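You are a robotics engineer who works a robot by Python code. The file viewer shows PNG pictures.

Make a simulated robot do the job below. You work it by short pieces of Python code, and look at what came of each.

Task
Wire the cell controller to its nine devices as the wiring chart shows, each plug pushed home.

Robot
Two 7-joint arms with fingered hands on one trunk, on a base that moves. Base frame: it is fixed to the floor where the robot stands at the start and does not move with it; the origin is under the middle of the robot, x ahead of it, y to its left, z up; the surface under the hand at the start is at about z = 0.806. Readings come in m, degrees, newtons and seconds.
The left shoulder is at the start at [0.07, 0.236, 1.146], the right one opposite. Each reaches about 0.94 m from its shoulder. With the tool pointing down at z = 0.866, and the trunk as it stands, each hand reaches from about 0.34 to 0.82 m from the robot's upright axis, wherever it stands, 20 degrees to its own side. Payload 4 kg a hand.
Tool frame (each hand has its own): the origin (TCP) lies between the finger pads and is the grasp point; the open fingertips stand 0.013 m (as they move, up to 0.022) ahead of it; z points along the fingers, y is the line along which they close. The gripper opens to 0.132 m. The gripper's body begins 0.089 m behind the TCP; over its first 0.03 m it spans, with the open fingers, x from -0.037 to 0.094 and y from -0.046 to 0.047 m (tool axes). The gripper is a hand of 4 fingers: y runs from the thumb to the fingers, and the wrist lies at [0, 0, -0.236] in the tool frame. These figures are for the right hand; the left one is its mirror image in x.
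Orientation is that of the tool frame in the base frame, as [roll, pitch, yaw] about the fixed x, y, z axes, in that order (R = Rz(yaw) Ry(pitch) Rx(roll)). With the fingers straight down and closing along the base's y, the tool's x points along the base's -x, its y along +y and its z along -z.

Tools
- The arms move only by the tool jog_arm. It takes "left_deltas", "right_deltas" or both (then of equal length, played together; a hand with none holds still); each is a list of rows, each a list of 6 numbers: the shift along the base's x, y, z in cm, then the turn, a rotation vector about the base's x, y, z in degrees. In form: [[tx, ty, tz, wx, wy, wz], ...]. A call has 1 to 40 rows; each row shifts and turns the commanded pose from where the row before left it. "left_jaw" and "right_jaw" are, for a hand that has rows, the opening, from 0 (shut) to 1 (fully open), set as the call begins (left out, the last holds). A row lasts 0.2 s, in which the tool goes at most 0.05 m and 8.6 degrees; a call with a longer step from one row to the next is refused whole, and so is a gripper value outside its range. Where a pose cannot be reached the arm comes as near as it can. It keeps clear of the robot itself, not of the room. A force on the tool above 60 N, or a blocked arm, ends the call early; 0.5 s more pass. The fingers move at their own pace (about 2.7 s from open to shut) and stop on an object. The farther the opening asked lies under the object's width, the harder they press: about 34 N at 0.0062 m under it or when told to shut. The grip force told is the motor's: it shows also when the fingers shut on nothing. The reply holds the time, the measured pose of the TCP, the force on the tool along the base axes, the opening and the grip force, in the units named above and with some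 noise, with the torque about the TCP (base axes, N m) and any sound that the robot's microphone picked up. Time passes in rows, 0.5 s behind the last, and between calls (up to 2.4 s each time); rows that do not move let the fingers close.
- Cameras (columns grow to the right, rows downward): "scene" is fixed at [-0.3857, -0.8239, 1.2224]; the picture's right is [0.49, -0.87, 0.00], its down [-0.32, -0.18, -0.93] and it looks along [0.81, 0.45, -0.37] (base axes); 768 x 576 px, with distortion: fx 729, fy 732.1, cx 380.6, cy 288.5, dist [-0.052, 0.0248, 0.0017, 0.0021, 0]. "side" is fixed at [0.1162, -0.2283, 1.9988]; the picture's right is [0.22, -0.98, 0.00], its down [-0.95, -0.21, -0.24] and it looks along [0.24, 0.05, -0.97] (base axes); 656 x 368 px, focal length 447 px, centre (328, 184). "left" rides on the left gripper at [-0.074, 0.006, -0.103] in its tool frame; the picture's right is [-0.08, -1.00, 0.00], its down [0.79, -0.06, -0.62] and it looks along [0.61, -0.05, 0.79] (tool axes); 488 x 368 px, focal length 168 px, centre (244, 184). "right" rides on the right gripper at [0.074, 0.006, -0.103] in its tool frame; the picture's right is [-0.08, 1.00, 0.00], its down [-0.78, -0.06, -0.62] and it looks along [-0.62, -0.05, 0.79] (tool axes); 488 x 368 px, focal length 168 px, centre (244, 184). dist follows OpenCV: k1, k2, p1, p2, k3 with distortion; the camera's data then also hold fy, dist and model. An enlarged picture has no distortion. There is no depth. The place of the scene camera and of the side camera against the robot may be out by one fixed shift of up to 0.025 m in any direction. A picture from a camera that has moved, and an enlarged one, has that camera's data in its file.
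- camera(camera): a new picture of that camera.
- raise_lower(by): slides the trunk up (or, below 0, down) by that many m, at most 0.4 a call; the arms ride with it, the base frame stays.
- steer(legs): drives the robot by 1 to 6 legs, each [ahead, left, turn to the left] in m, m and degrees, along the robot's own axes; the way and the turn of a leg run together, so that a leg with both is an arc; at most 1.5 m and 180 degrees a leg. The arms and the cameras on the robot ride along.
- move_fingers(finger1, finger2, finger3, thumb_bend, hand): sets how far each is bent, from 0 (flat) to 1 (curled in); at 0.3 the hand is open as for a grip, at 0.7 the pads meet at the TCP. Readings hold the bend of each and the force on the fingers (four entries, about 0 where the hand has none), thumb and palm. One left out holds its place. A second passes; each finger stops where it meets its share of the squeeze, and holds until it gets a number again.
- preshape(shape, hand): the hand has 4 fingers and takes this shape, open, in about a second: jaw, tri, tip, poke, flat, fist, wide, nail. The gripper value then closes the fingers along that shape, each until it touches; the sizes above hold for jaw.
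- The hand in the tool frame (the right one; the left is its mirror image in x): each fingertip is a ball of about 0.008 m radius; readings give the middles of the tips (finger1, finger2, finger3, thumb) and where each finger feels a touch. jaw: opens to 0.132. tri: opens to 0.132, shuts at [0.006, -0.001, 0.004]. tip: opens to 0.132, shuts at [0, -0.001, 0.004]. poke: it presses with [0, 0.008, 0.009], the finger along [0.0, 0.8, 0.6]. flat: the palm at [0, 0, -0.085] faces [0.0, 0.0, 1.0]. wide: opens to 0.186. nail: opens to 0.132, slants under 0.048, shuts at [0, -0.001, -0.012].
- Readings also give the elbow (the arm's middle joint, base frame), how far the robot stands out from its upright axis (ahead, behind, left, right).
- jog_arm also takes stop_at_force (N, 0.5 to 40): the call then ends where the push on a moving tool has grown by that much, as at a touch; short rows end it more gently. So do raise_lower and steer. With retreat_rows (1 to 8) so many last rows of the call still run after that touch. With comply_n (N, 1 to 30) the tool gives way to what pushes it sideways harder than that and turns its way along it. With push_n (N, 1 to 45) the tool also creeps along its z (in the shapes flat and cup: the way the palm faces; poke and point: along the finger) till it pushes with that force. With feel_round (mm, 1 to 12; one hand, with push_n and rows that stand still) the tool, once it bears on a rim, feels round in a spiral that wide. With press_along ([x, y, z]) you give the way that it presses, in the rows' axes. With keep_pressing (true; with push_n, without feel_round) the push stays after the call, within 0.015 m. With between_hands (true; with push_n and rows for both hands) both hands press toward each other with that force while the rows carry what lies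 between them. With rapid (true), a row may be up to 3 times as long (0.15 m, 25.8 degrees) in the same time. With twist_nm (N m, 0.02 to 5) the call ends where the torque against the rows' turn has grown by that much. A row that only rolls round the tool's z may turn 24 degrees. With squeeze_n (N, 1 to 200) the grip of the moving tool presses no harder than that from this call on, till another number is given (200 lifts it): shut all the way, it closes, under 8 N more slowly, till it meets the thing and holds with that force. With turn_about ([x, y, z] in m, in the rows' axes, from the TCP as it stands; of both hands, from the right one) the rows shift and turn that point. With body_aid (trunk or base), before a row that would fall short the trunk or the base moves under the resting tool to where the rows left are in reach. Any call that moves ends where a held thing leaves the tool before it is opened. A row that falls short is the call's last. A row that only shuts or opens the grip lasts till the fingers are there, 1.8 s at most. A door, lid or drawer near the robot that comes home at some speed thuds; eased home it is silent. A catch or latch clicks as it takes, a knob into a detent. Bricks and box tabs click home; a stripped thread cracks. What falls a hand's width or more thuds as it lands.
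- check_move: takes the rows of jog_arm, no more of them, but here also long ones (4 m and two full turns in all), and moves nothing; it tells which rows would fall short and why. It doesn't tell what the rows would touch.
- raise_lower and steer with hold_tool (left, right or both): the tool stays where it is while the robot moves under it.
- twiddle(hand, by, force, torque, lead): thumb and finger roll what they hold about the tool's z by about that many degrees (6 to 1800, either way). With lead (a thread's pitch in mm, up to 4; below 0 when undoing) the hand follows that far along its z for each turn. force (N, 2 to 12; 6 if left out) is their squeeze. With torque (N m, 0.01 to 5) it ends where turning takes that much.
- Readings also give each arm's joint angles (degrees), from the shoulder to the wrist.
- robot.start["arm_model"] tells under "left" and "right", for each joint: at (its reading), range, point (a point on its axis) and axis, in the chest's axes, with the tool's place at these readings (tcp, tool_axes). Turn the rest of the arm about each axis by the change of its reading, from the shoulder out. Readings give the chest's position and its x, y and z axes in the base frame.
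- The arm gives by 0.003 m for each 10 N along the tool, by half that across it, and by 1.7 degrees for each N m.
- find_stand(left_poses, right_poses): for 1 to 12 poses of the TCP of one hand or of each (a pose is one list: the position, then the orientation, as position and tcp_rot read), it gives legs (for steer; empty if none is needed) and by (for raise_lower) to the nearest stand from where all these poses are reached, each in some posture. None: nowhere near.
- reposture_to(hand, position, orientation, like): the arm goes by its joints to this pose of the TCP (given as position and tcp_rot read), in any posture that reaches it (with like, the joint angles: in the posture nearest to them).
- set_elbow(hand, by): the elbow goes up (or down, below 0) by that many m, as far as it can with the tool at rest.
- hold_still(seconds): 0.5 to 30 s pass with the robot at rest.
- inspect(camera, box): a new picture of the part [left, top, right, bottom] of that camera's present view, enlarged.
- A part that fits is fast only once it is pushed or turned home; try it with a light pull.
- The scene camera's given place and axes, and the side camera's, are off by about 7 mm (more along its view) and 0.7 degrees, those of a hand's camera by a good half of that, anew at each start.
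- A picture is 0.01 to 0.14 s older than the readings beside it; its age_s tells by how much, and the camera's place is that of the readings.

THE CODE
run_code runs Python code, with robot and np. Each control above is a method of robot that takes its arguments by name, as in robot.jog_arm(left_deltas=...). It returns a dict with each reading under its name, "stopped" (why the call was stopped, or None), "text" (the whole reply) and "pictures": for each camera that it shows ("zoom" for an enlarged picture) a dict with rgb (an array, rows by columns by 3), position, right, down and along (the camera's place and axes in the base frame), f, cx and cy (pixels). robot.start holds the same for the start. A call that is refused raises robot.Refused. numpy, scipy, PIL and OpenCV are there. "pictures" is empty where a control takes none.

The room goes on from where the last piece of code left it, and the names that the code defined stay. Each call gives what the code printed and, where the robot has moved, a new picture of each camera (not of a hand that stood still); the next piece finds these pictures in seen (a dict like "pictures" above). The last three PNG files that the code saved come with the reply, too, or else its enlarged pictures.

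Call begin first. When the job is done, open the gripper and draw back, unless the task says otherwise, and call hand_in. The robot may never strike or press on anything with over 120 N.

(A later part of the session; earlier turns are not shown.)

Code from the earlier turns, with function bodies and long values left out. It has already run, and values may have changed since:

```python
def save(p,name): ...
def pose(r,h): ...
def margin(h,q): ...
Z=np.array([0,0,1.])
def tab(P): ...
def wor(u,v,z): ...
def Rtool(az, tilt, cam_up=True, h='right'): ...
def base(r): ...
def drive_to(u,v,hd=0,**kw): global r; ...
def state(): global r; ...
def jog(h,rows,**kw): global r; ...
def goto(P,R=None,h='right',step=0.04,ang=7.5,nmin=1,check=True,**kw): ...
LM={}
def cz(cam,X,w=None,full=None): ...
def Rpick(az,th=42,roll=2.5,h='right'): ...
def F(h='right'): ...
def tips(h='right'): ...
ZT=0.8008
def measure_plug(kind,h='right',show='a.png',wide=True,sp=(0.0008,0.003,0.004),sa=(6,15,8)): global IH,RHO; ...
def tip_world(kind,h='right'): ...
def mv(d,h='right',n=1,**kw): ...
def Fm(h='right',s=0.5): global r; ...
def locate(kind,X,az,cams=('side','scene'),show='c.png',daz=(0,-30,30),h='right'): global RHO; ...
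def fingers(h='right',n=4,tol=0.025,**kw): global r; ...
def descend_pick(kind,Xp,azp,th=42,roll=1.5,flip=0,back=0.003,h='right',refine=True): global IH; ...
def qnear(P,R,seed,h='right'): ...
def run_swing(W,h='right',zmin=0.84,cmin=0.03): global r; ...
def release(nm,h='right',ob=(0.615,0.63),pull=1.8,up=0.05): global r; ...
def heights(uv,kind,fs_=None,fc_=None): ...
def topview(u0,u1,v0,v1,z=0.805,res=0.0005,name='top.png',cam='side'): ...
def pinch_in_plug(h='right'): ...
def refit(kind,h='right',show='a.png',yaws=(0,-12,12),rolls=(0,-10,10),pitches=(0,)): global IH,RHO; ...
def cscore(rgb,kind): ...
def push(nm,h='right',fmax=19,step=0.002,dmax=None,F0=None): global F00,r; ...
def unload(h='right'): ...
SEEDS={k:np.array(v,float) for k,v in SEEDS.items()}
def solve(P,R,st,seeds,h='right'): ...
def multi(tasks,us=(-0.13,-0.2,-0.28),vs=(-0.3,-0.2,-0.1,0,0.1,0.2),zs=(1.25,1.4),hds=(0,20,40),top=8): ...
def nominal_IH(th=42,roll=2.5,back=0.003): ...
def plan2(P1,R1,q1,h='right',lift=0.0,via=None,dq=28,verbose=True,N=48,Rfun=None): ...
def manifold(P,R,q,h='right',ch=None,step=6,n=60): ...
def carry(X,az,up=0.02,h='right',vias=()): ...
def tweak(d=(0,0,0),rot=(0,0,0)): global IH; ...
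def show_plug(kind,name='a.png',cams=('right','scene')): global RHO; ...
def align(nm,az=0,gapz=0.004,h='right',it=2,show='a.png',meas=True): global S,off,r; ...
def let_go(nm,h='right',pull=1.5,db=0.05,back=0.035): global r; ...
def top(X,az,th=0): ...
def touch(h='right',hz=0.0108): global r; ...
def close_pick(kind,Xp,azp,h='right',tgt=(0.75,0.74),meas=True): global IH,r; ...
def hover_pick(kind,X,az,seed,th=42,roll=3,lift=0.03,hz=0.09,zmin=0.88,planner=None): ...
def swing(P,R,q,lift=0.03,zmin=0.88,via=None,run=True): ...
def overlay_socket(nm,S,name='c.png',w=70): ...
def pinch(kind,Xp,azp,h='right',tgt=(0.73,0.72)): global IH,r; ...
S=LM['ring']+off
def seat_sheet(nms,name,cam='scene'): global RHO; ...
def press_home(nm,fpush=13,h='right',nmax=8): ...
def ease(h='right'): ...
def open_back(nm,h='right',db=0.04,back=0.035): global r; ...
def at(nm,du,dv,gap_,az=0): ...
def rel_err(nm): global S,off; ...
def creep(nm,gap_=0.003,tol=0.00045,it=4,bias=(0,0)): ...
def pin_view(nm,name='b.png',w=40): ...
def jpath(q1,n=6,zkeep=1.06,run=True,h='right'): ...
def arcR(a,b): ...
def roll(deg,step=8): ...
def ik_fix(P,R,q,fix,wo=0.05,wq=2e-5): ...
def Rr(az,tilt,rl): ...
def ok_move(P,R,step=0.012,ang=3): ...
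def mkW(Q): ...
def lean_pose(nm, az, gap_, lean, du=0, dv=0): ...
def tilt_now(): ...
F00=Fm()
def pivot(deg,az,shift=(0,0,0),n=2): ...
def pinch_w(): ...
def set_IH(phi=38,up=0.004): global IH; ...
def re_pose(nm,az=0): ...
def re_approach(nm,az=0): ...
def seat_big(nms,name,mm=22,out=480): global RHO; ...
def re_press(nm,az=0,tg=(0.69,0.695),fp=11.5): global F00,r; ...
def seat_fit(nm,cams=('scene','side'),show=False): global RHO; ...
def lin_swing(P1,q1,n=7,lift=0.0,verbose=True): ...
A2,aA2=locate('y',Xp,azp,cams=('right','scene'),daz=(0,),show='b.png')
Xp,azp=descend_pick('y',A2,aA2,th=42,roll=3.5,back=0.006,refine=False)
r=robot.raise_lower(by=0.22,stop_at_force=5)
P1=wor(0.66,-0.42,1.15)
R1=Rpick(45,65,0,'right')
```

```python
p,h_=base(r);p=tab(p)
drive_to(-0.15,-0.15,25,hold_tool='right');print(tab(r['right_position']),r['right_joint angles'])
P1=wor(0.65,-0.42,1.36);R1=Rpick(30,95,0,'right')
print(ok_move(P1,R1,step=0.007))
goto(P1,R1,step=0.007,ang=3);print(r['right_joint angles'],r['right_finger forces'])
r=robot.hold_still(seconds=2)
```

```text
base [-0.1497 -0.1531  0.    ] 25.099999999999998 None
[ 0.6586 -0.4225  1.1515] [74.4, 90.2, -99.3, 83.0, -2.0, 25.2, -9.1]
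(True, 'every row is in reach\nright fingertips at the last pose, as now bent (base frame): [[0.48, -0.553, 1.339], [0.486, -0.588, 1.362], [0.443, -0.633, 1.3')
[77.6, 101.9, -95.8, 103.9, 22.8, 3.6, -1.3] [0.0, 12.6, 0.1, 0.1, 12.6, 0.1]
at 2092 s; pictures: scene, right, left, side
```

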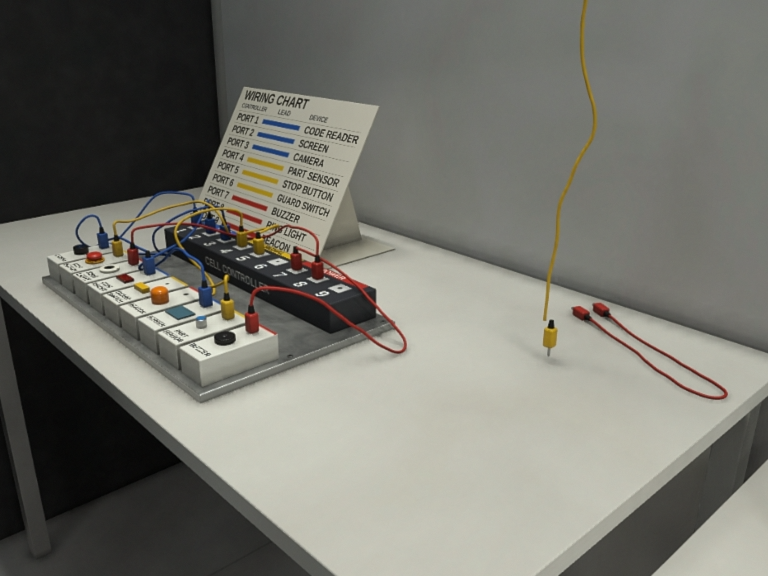

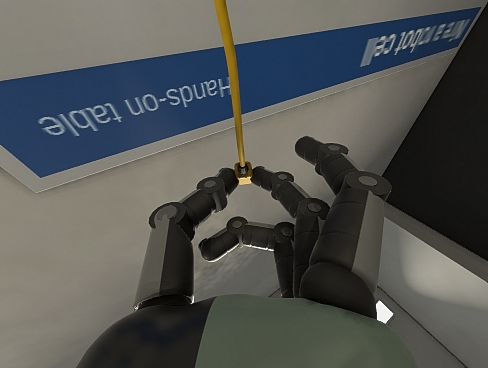

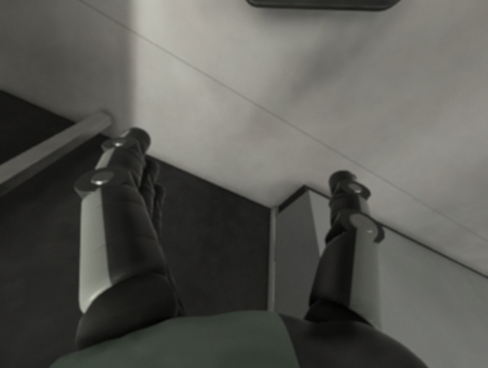

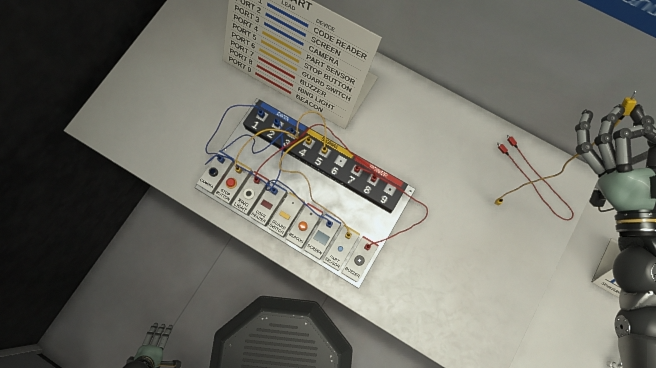

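```python
goto(wor(0.64,-0.35,1.29),Rpick(30,88,0,'right'),step=0.007,ang=3);print(r['right_joint angles'])
goto(wor(0.60,-0.20,1.11),Rpick(25,62,0,'right'),step=0.009,ang=3);print(r['right_joint angles'],r['right_finger forces'])
T=[(*at('p6',0,0,0.09,0),[SEEDS['ins0u']]),(*at('p6',0,0,-0.014,0),[SEEDS['ins0u']])]
o=multi(T,us=(-0.15,-0.2,-0.25),vs=(-0.15,-0.08),zs=(1.42,),hds=(15,25,35),top=6)
```

```text
[73.1, 95.9, -98.0, 109.6, 23.1, -7.7, -6.4]
[72.2, 73.4, -101.0, 112.4, 0.7, -39.2, 2.6] [0.1, 12.7, 0.0, 0.0, 12.7, 0.0]
34 (-0.25, -0.08, 1.42, 25) [71, 31, -98, 81, -50, -59, -115] [65, 24, -109, 66, -31, -54, -122]
32 (-0.25, -0.15, 1.42, 25) [71, 20, -96, 69, -52, -58, -115] [64, 12, -107, 52, -34, -51, -121]
32 (-0.25, -0.08, 1.42, 15) [73, 16, -102, 70, -46, -54, -120] [65, 9, -112, 53, -29, -47, -127]
30 (-0.2, -0.08, 1.42, 15) [70, 19, -98, 80, -54, -62, -114] [65, 12, -111, 65, -33, -56, -122]
30 (-0.25, -0.08, 1.42, 35) [66, 46, -93, 90, -54, -63, -110] [62, 39, -106, 76, -31, -58, -118]
26 (-0.25, -0.15, 1.42, 35) [66, 35, -90, 79, -58, -63, -109] [63, 28, -104, 65, -36, -57, -116]
at 2106 s; pictures: scene, right, side
```

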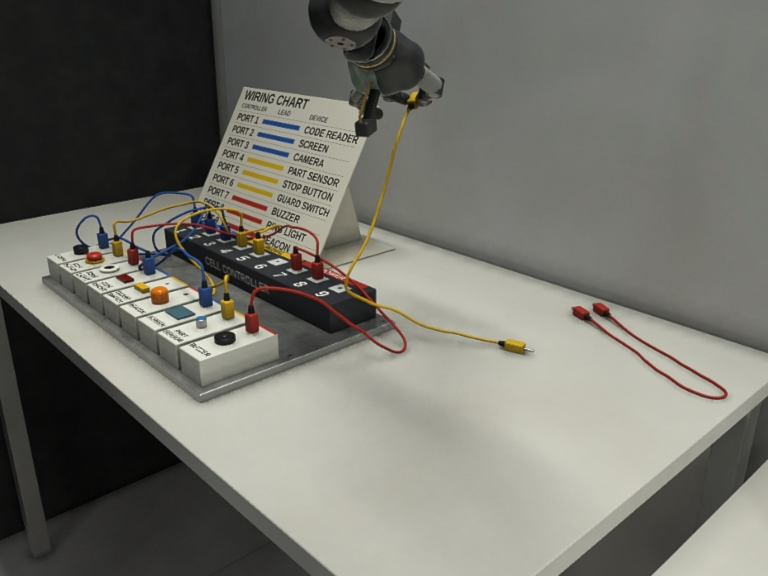

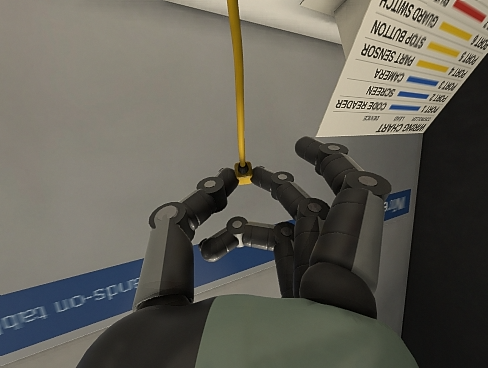

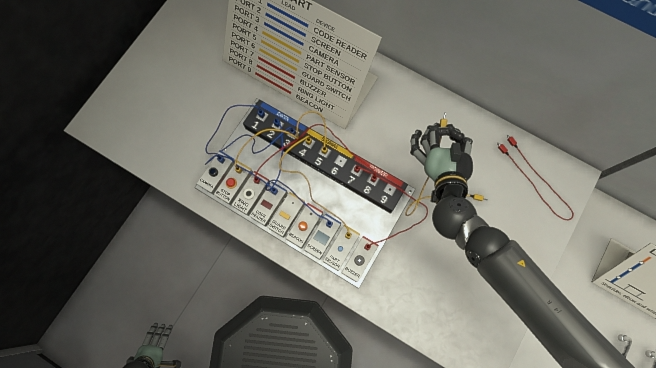

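```python
drive_to(-0.24,-0.08,25,hold_tool='right');print(tab(r['right_position']),r['right_joint angles'])
P1=wor(0.57,-0.16,1.08);Rt=Rtool(0,48)
q1=qnear(P1,Rt,[75,45,-92,90,-55,-60,-115]);print(q1.round(),margin('right',q1))
W=swing(P1,Rt,q1,lift=0.0,zmin=0.98,run=False);print([w[2].round().astype(int).tolist() for w in W])
```

```text
base [-0.2382 -0.0792  0.    ] 25.4 None
[ 0.6025 -0.2022  1.11  ] [75.9, 73.6, -102.2, 94.5, -2.1, -20.7, 4.1]
[  81.   57.  -98.   94.  -44.  -46. -133.] 38.56719952376713
roll -165 rest 0 zmin 1.005 chart 0.175 margin 39
plan2 6 step 27 end 0 zmin 1.005 chart 0.175 True
plan_swing 5 step 28 end 0 zmin 1.010 chart 0.175 True
[[77, 72, -102, 95, -7, -26, -21], [78, 70, -101, 96, -14, -32, -48], [79, 67, -100, 97, -21, -37, -74], [80, 63, -99, 96, -31, -42, -102], [81, 58, -98, 94, -42, -45, -128], [81, 57, -98, 94, -44, -46, -133]]
at 2110 s; pictures: scene, left, side
```

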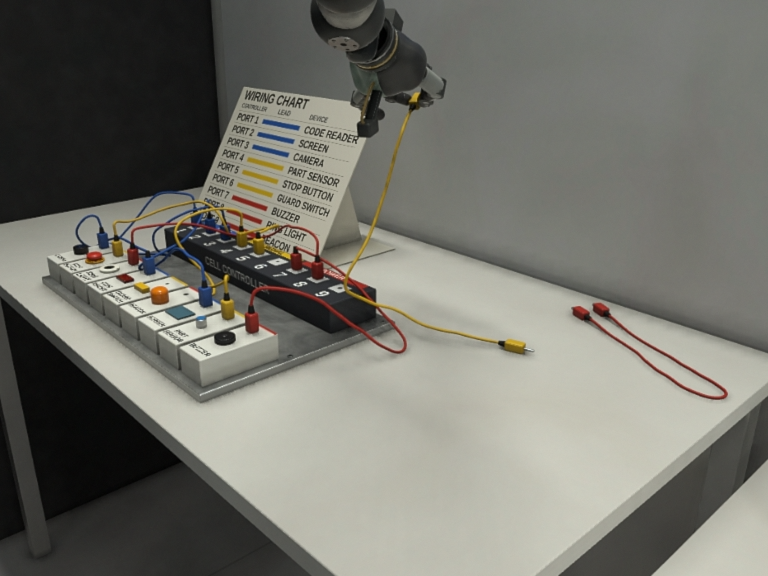

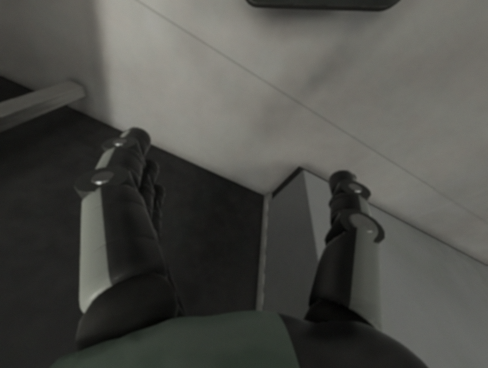

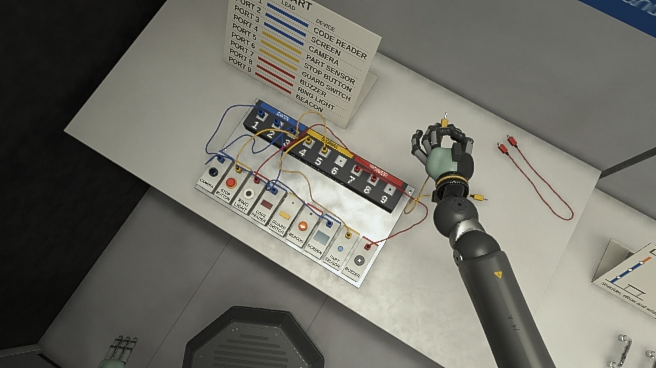

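```python
run_swing(W,zmin=0.98)
fingers(finger1=0.26)
measure_plug('y',wide=True)
goto(*at('p6',0.0,-0.03,0.11,0),step=0.01,ang=3);print(r['right_joint angles'])
goto(*at('p6',0.0,0.0,0.065,0),step=0.008,ang=3,stop_at_force=3);print(r['right_joint angles'],r['stopped'])
save(cz('scene',LM['p6']+0.04*Z,200),'b.png')
```

```text
swung [81.3, 57.6, -98.0, 94.9, -44.8, -46.1, -132.8] [0.0, 12.8, 0.1, 0.1, 12.8, 0.0]
fit 1 d [-0.2 -0.5  0.2] rot [-0.2 -1.9 -3.9] off [] rms 0.156
in hand [ 0.1  2.4 10.3] phi 50.3 axis [-0.043  0.054 -0.998]
[69.4, 35.6, -93.3, 88.9, -60.6, -65.8, -110.8]
[68.1, 28.6, -99.0, 79.3, -51.0, -64.5, -114.5] None
at 2131 s; pictures: scene, right, side, a.png, b.png
```

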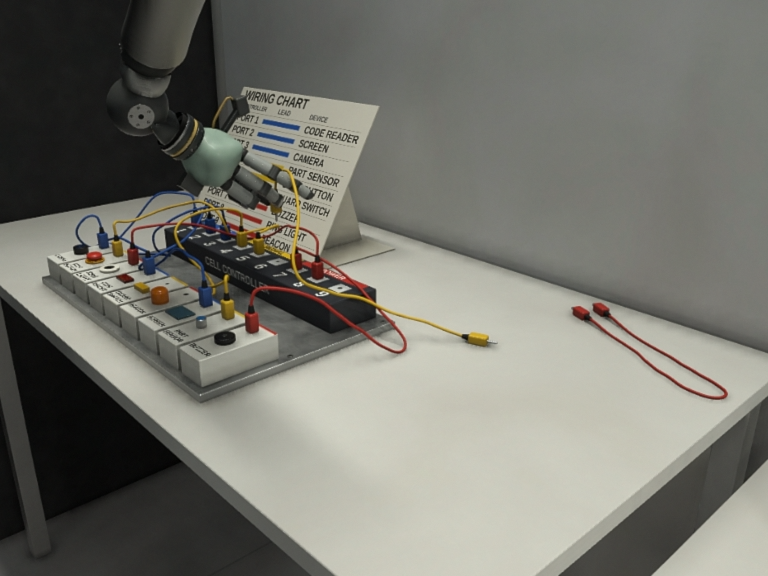

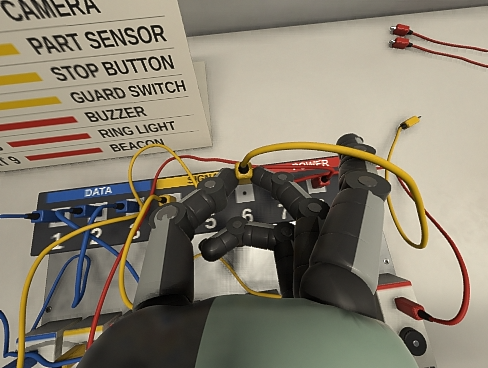

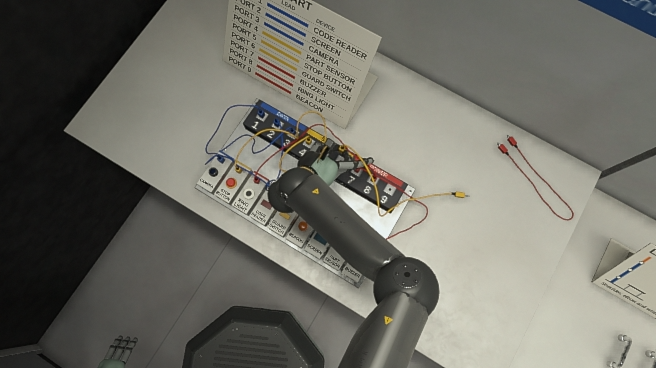

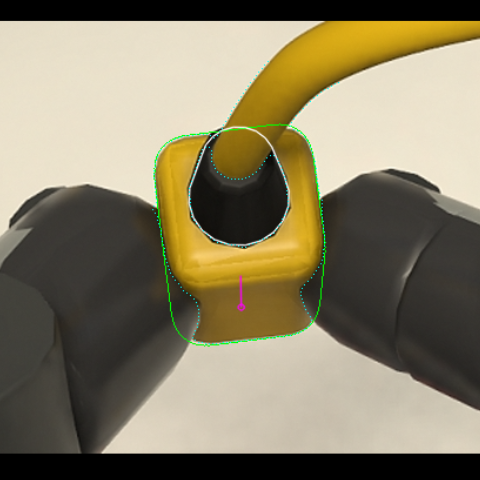

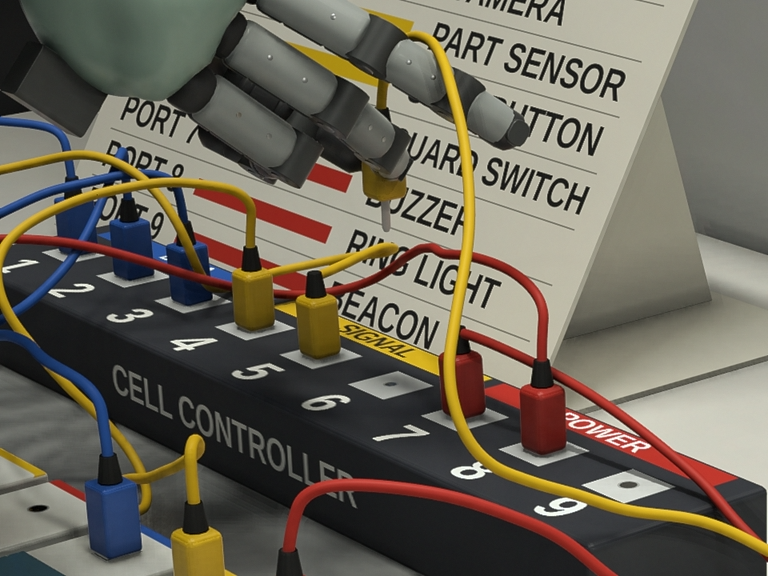

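```python
measure_plug('y',wide=False,sp=(0.0003,0.003,0.004),show=None)
goto(*at('p6',0,0,0.024,0),step=0.008,ang=4,stop_at_force=3);print(r['stopped'],F(),r['right_finger forces'])
measure_plug('y',wide=False,sp=(0.0003,0.003,0.004),show=None)
e=rel_err('p6');overlay_socket('p6',S,'a.png')
creep('p6',0.004,it=2);state();overlay_socket('p6',S);pin_view('p6');print(tips('right').round(3))
```

```text
fit 1 d [-0.   0.1 -0. ] rot [-0.4  0.3 -0. ] off [] rms 0.158
in hand [ 0.2  2.5 10.3] phi 50.0 axis [ 0.006 -0.    -1.   ]
None [0.  0.2 0.5] [0.1, 13.1, 0.1, 0.0, 13.0, 0.1]
fit 1 d [-0. -0. -0.] rot [ 0.6  0.  -0.1] off [] rms 0.184
in hand [ 0.2  2.5 10.3] phi 49.9 axis [ 0.007  0.    -1.   ]
no sockets seen
  err [-1.5 -1.9 23. ]
no sockets seen
  err [-1.5 -1.9 23. ]
no sockets seen
  err [ 2.  -0.9  0.9]
[[ 0.505 -0.09   0.915]
 [ 0.496 -0.028  0.893]
 [ 0.446  0.015  0.905]
 [ 0.497 -0.001  0.893]]
at 2138 s; pictures: scene, right, side, a.png, c.png, b.png
```

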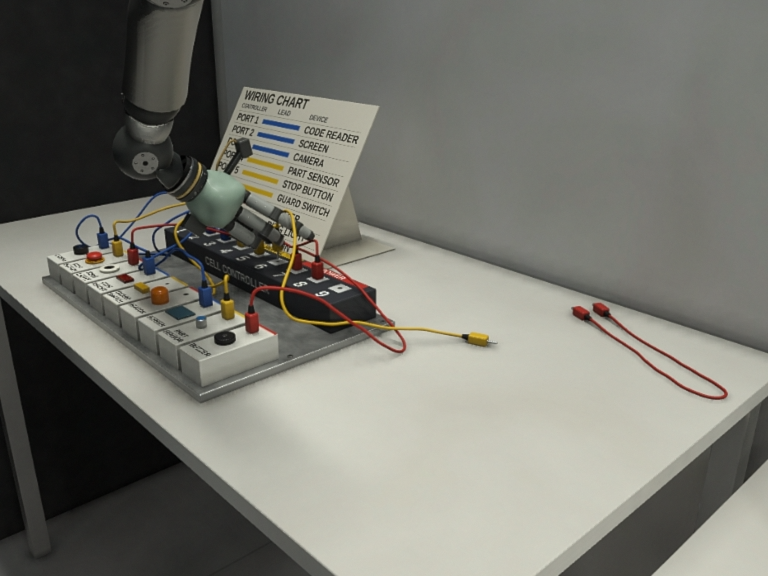

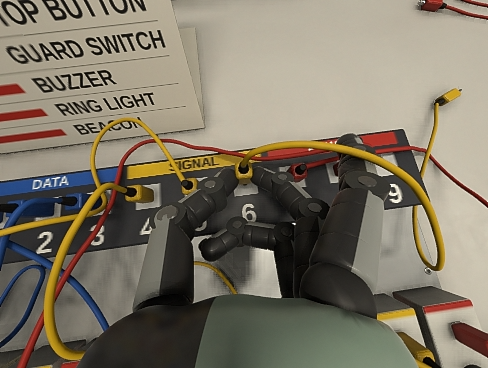

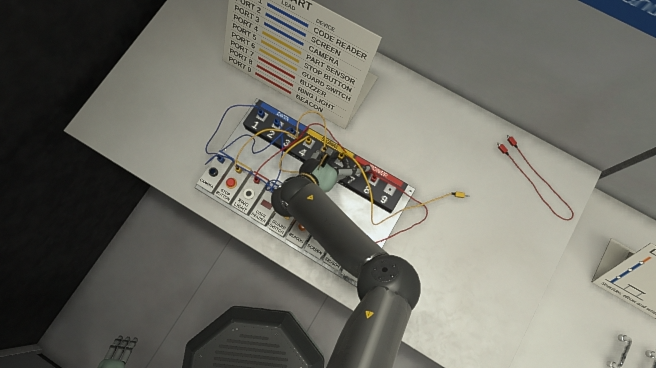

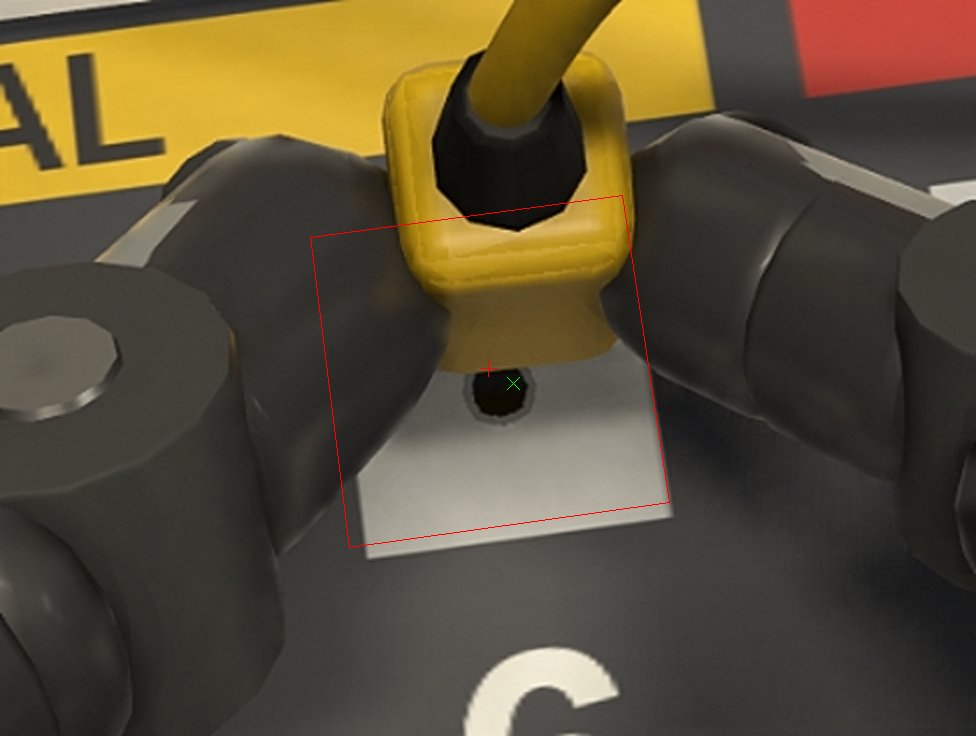

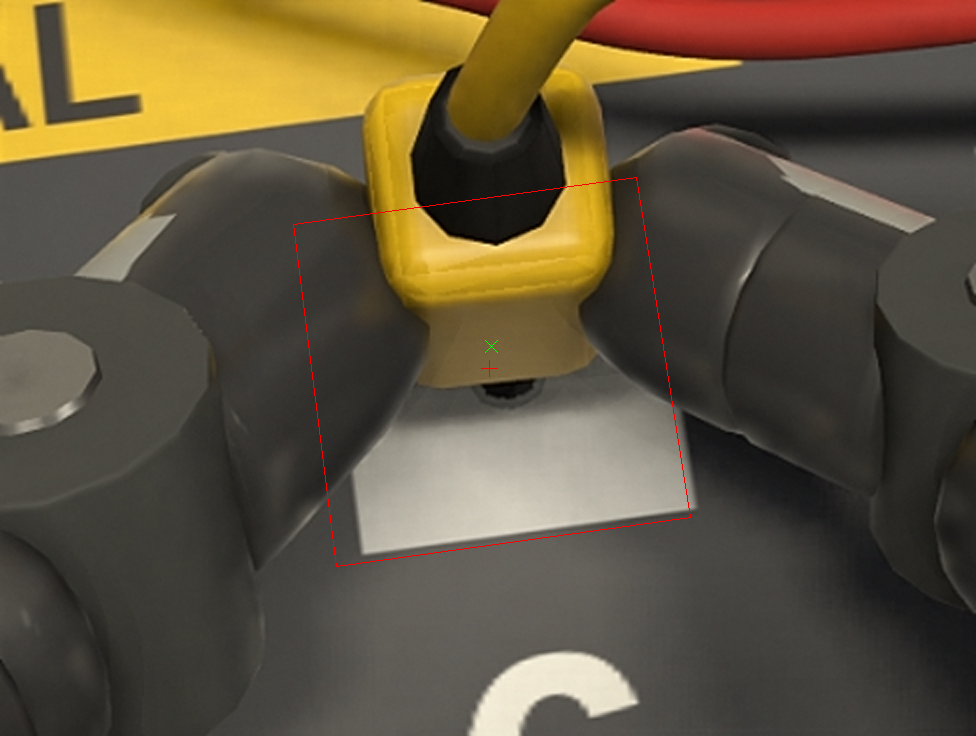

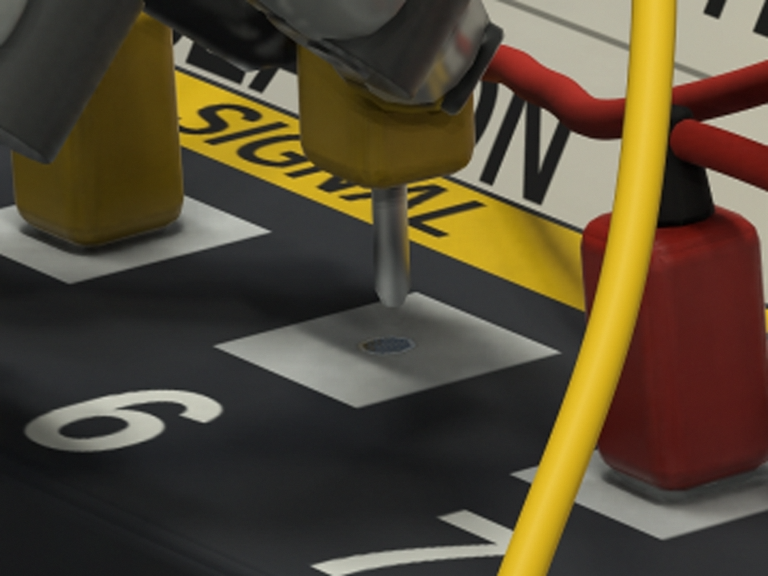

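```python
mv(wor(-0.0022,-0.001,-0.0015)-wor(0,0,0));state();overlay_socket('p6',S);pin_view('p6')
```

```text
at 2139 s; pictures: scene, side, c.png, b.png
```

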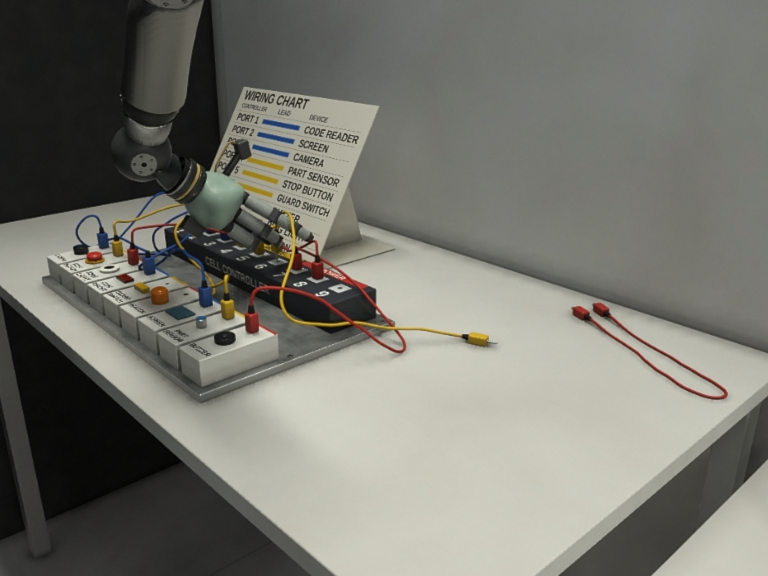

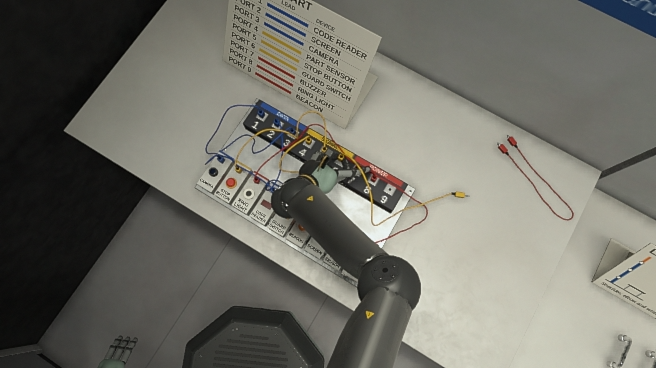

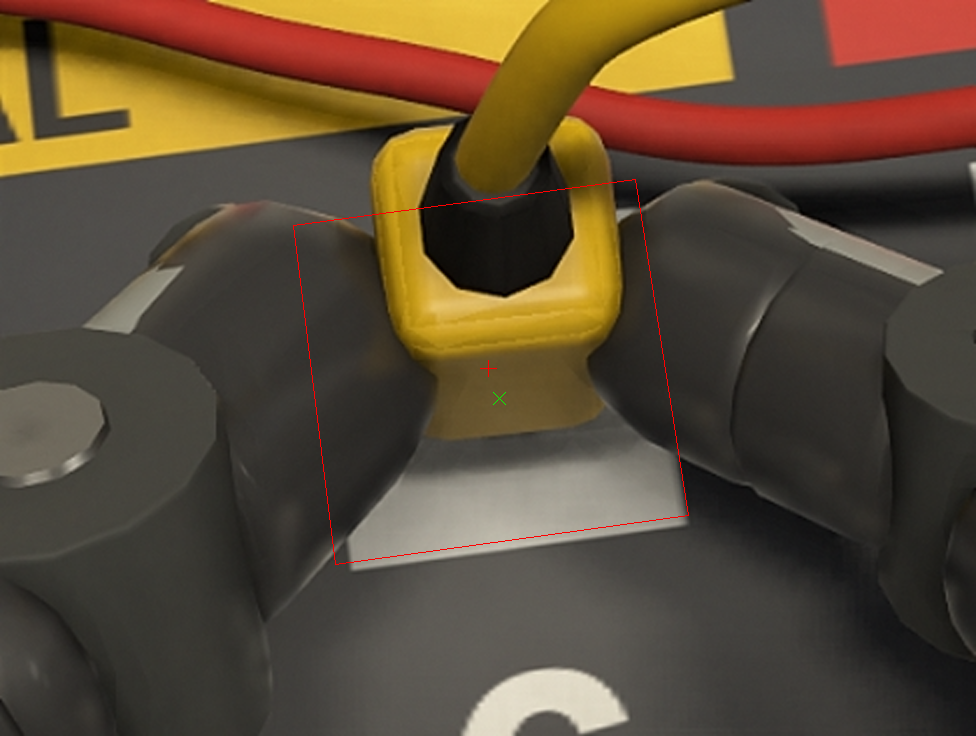

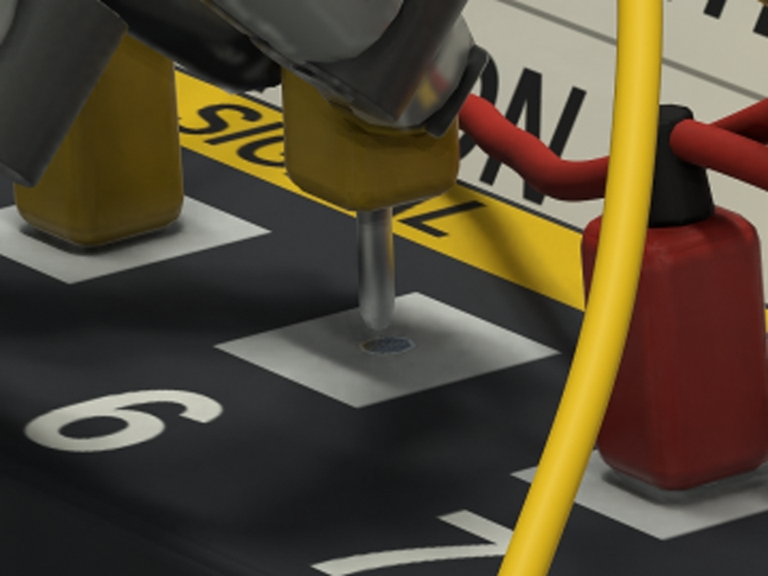

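```python
mv(wor(0.0007,-0.0004,0)-wor(0,0,0));state()
S=tip_world('y');S[2]=LM['p6'][2];pin_view('p6')
ok=push('p6',fmax=17)
if ok: press_home('p6',12.5);mv(0.0045*Z,n=2);print((Fm()-F00).round(1))
pin_view('p6','c.png');save(cz('right',LM['p6']+0.02*Z,110),'a.png')
```

```text
d -2.6 [0.3 0.7 0.4] [0.0, 13.1, 0.0, 0.0, 13.0, 0.1] gap 10.5
  d -1.1 [0.7 0.7 0.8] [0.0, 13.2, 0.0, 0.0, 13.1, 0.0] gap 10.5
  d 1.3 [0.6 0.9 1.4] [0.0, 12.8, 0.0, 0.0, 13.5, 0.0] gap 10.5
  d 2.1 [-0.3  0.7  3.3] [0.0, 13.2, 0.0, 0.0, 13.4, 0.0] gap 10.5
  d 2.7 [-0.3  0.1  5.1] [0.1, 13.6, 0.0, 0.0, 13.3, 0.1] gap 10.5
  d 5.7 [-0.4  0.3  3.7] [0.1, 13.5, 0.1, 0.0, 12.9, 0.1] gap 10.5
  d 7.2 [0.2 0.2 6.2] [0.1, 13.8, 0.1, 0.1, 13.3, 0.0] gap 10.5
  d 8.4 [-0.7  0.3  7.9] [0.0, 13.9, 0.0, 0.0, 13.5, 0.0] gap 10.5
  d 9.9 [-0.5  0.3 10.8] [0.0, 14.2, 0.0, 0.0, 13.9, 0.1] gap 10.5
  d 10.3 [-0.4  0.3 11.6] [0.1, 14.5, 0.0, 0.0, 14.0, 0.0] gap 10.5
>> heard: snap
  d 12.6 [-0.5  0.6  9. ] [0.0, 14.4, 0.0, 0.1, 14.2, 0.0] gap 10.5
SNAP
  press [-0.   0.4  9.5] z 20.2 [0.0, 14.4, 0.0, 0.1, 14.3, 0.1]
  press [-1.  -0.2 10.7] z 19.4 [0.1, 14.8, 0.0, 0.0, 13.9, 0.2]
  press [-0.9  0.9 11.1] z 19.4 [0.0, 14.4, 0.0, 0.0, 14.7, 0.0]
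  press [-1.4  0.7 14.1] z 19.0 [0.0, 14.8, 0.0, 0.0, 15.3, 0.0]
[0.4 0.6 4.7]
at 2158 s; pictures: scene, right, side, b.png, c.png, a.png
```

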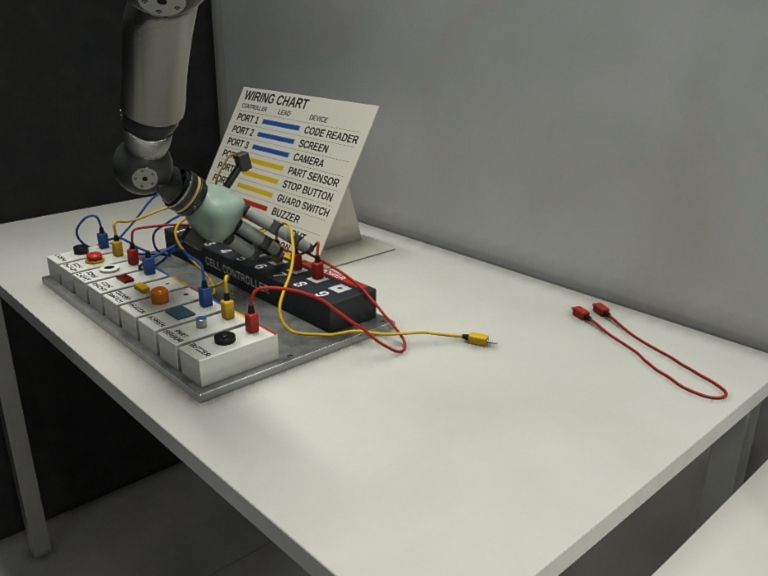

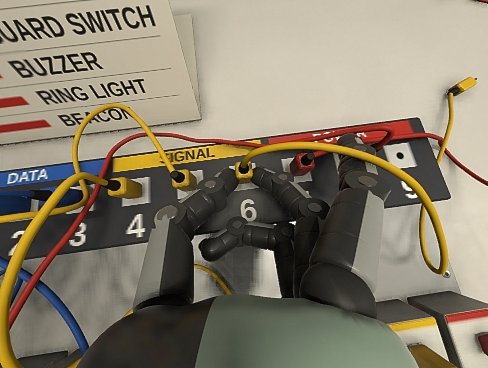

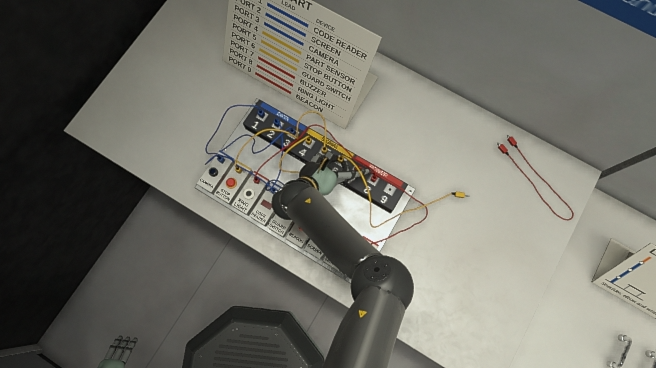

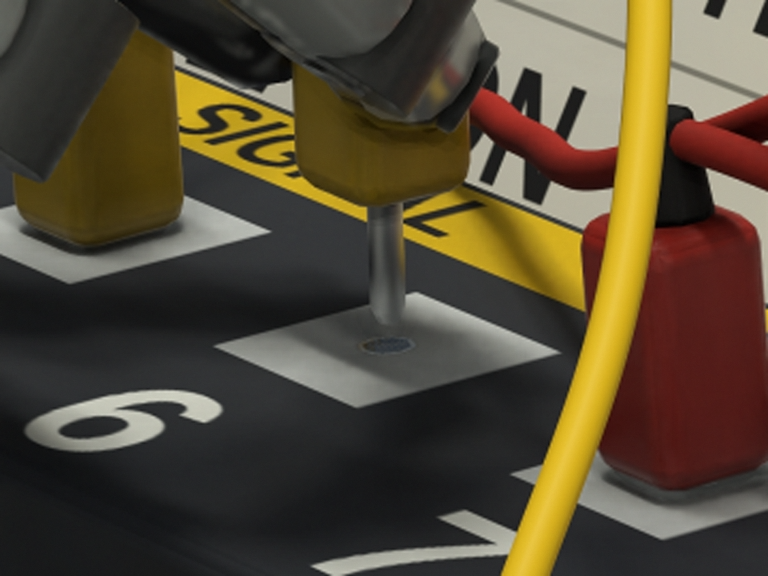

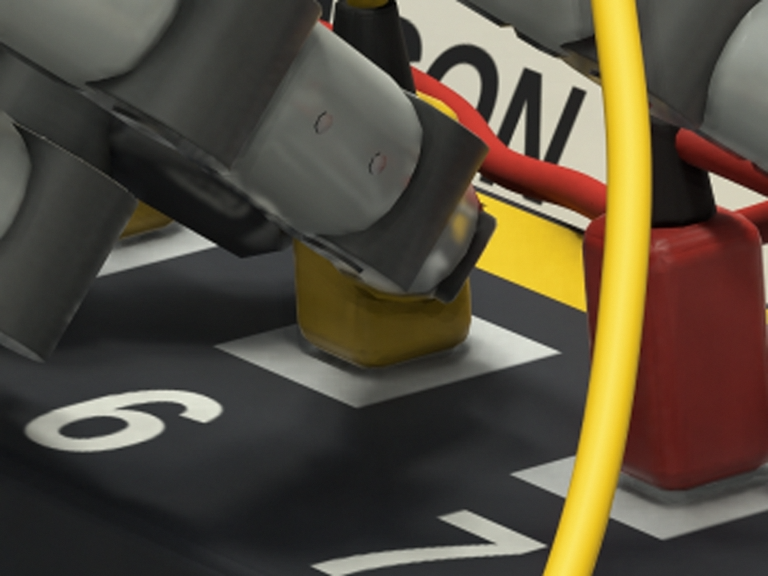

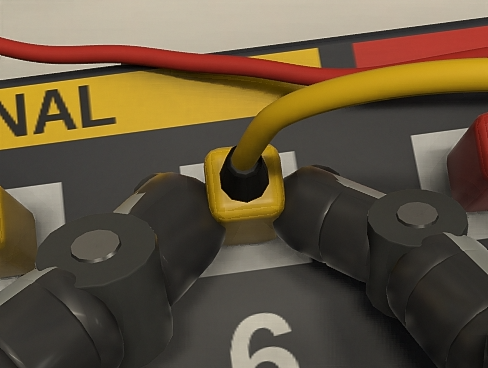

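```python
open_back('p6',db=0.035)
P,R=pose(r,'right');mv(-0.045*R[:,2],n=6,stop_at_force=3);print(r['stopped'],F())
save(cz('scene',LM['p6']+0.04*Z,256),'b.png')
```

```text
gap 0.0218 [0.0, 0.0, 0.0, 0.1, 0.0, 0.1] [0.26, 0.62, 1.0, 0.66]
[-0.1 -1.  -0.1] None
None [0.9 0.7 1. ]
at 2163 s; pictures: scene, right, side, b.png
```

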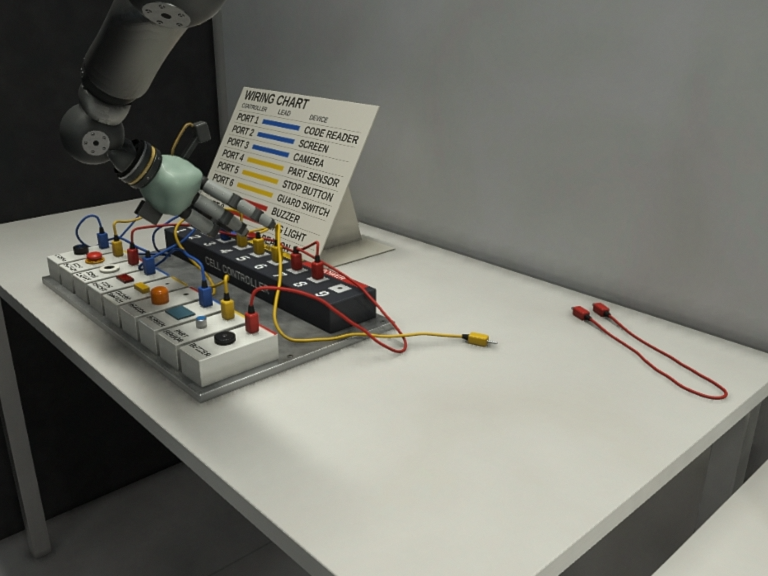

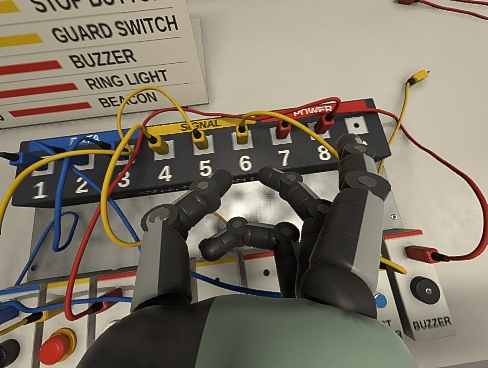

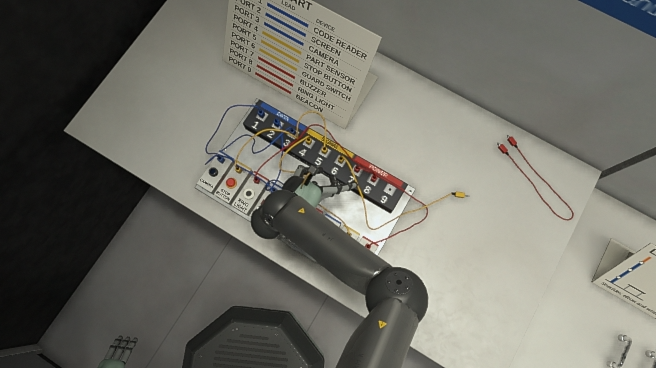

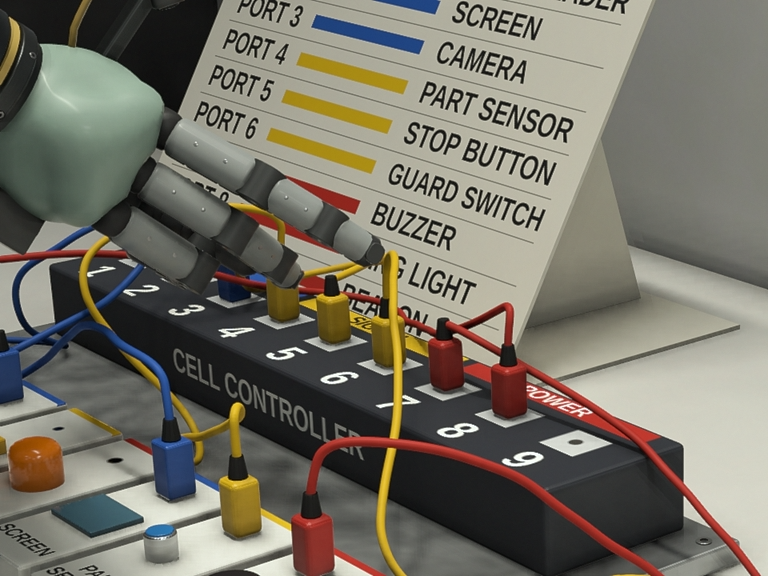

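```python
mv(wor(-0.025,0,0.01)-wor(0,0,0),n=4,stop_at_force=3);mv(0.12*Z,n=6,stop_at_force=3);print(r['stopped'])
for nm in ('p5','p6','p7','p8'): seat_fit(nm)
seat_big(['p6','p7','p8'],'a.png',out=330)
topview(0.3,0.87,-0.5,0.1,res=0.0006,name='top.png')
X,az=locate('y',wor(0.60,-0.335,0.808),-50,show='b.png')
```

```text
None
p5      n2 dz 0.05 leanU -0.1 leanV 1.0 yaw 0 rms 0.16
p6      n2 dz -0.02 leanU 0.3 leanV 0.7 yaw -1 rms 0.18
p7      n2 dz 0.70 leanU -1.1 leanV 1.2 yaw -7 rms 0.17
p8      n2 dz 0.20 leanU -0.1 leanV -0.1 yaw -0 rms 0.17
plug y 2 [ 0.5971 -0.3354  0.8078] -68.3 rms 0.144
at 2169 s; pictures: scene, right, side, a.png, top.png, b.png
```

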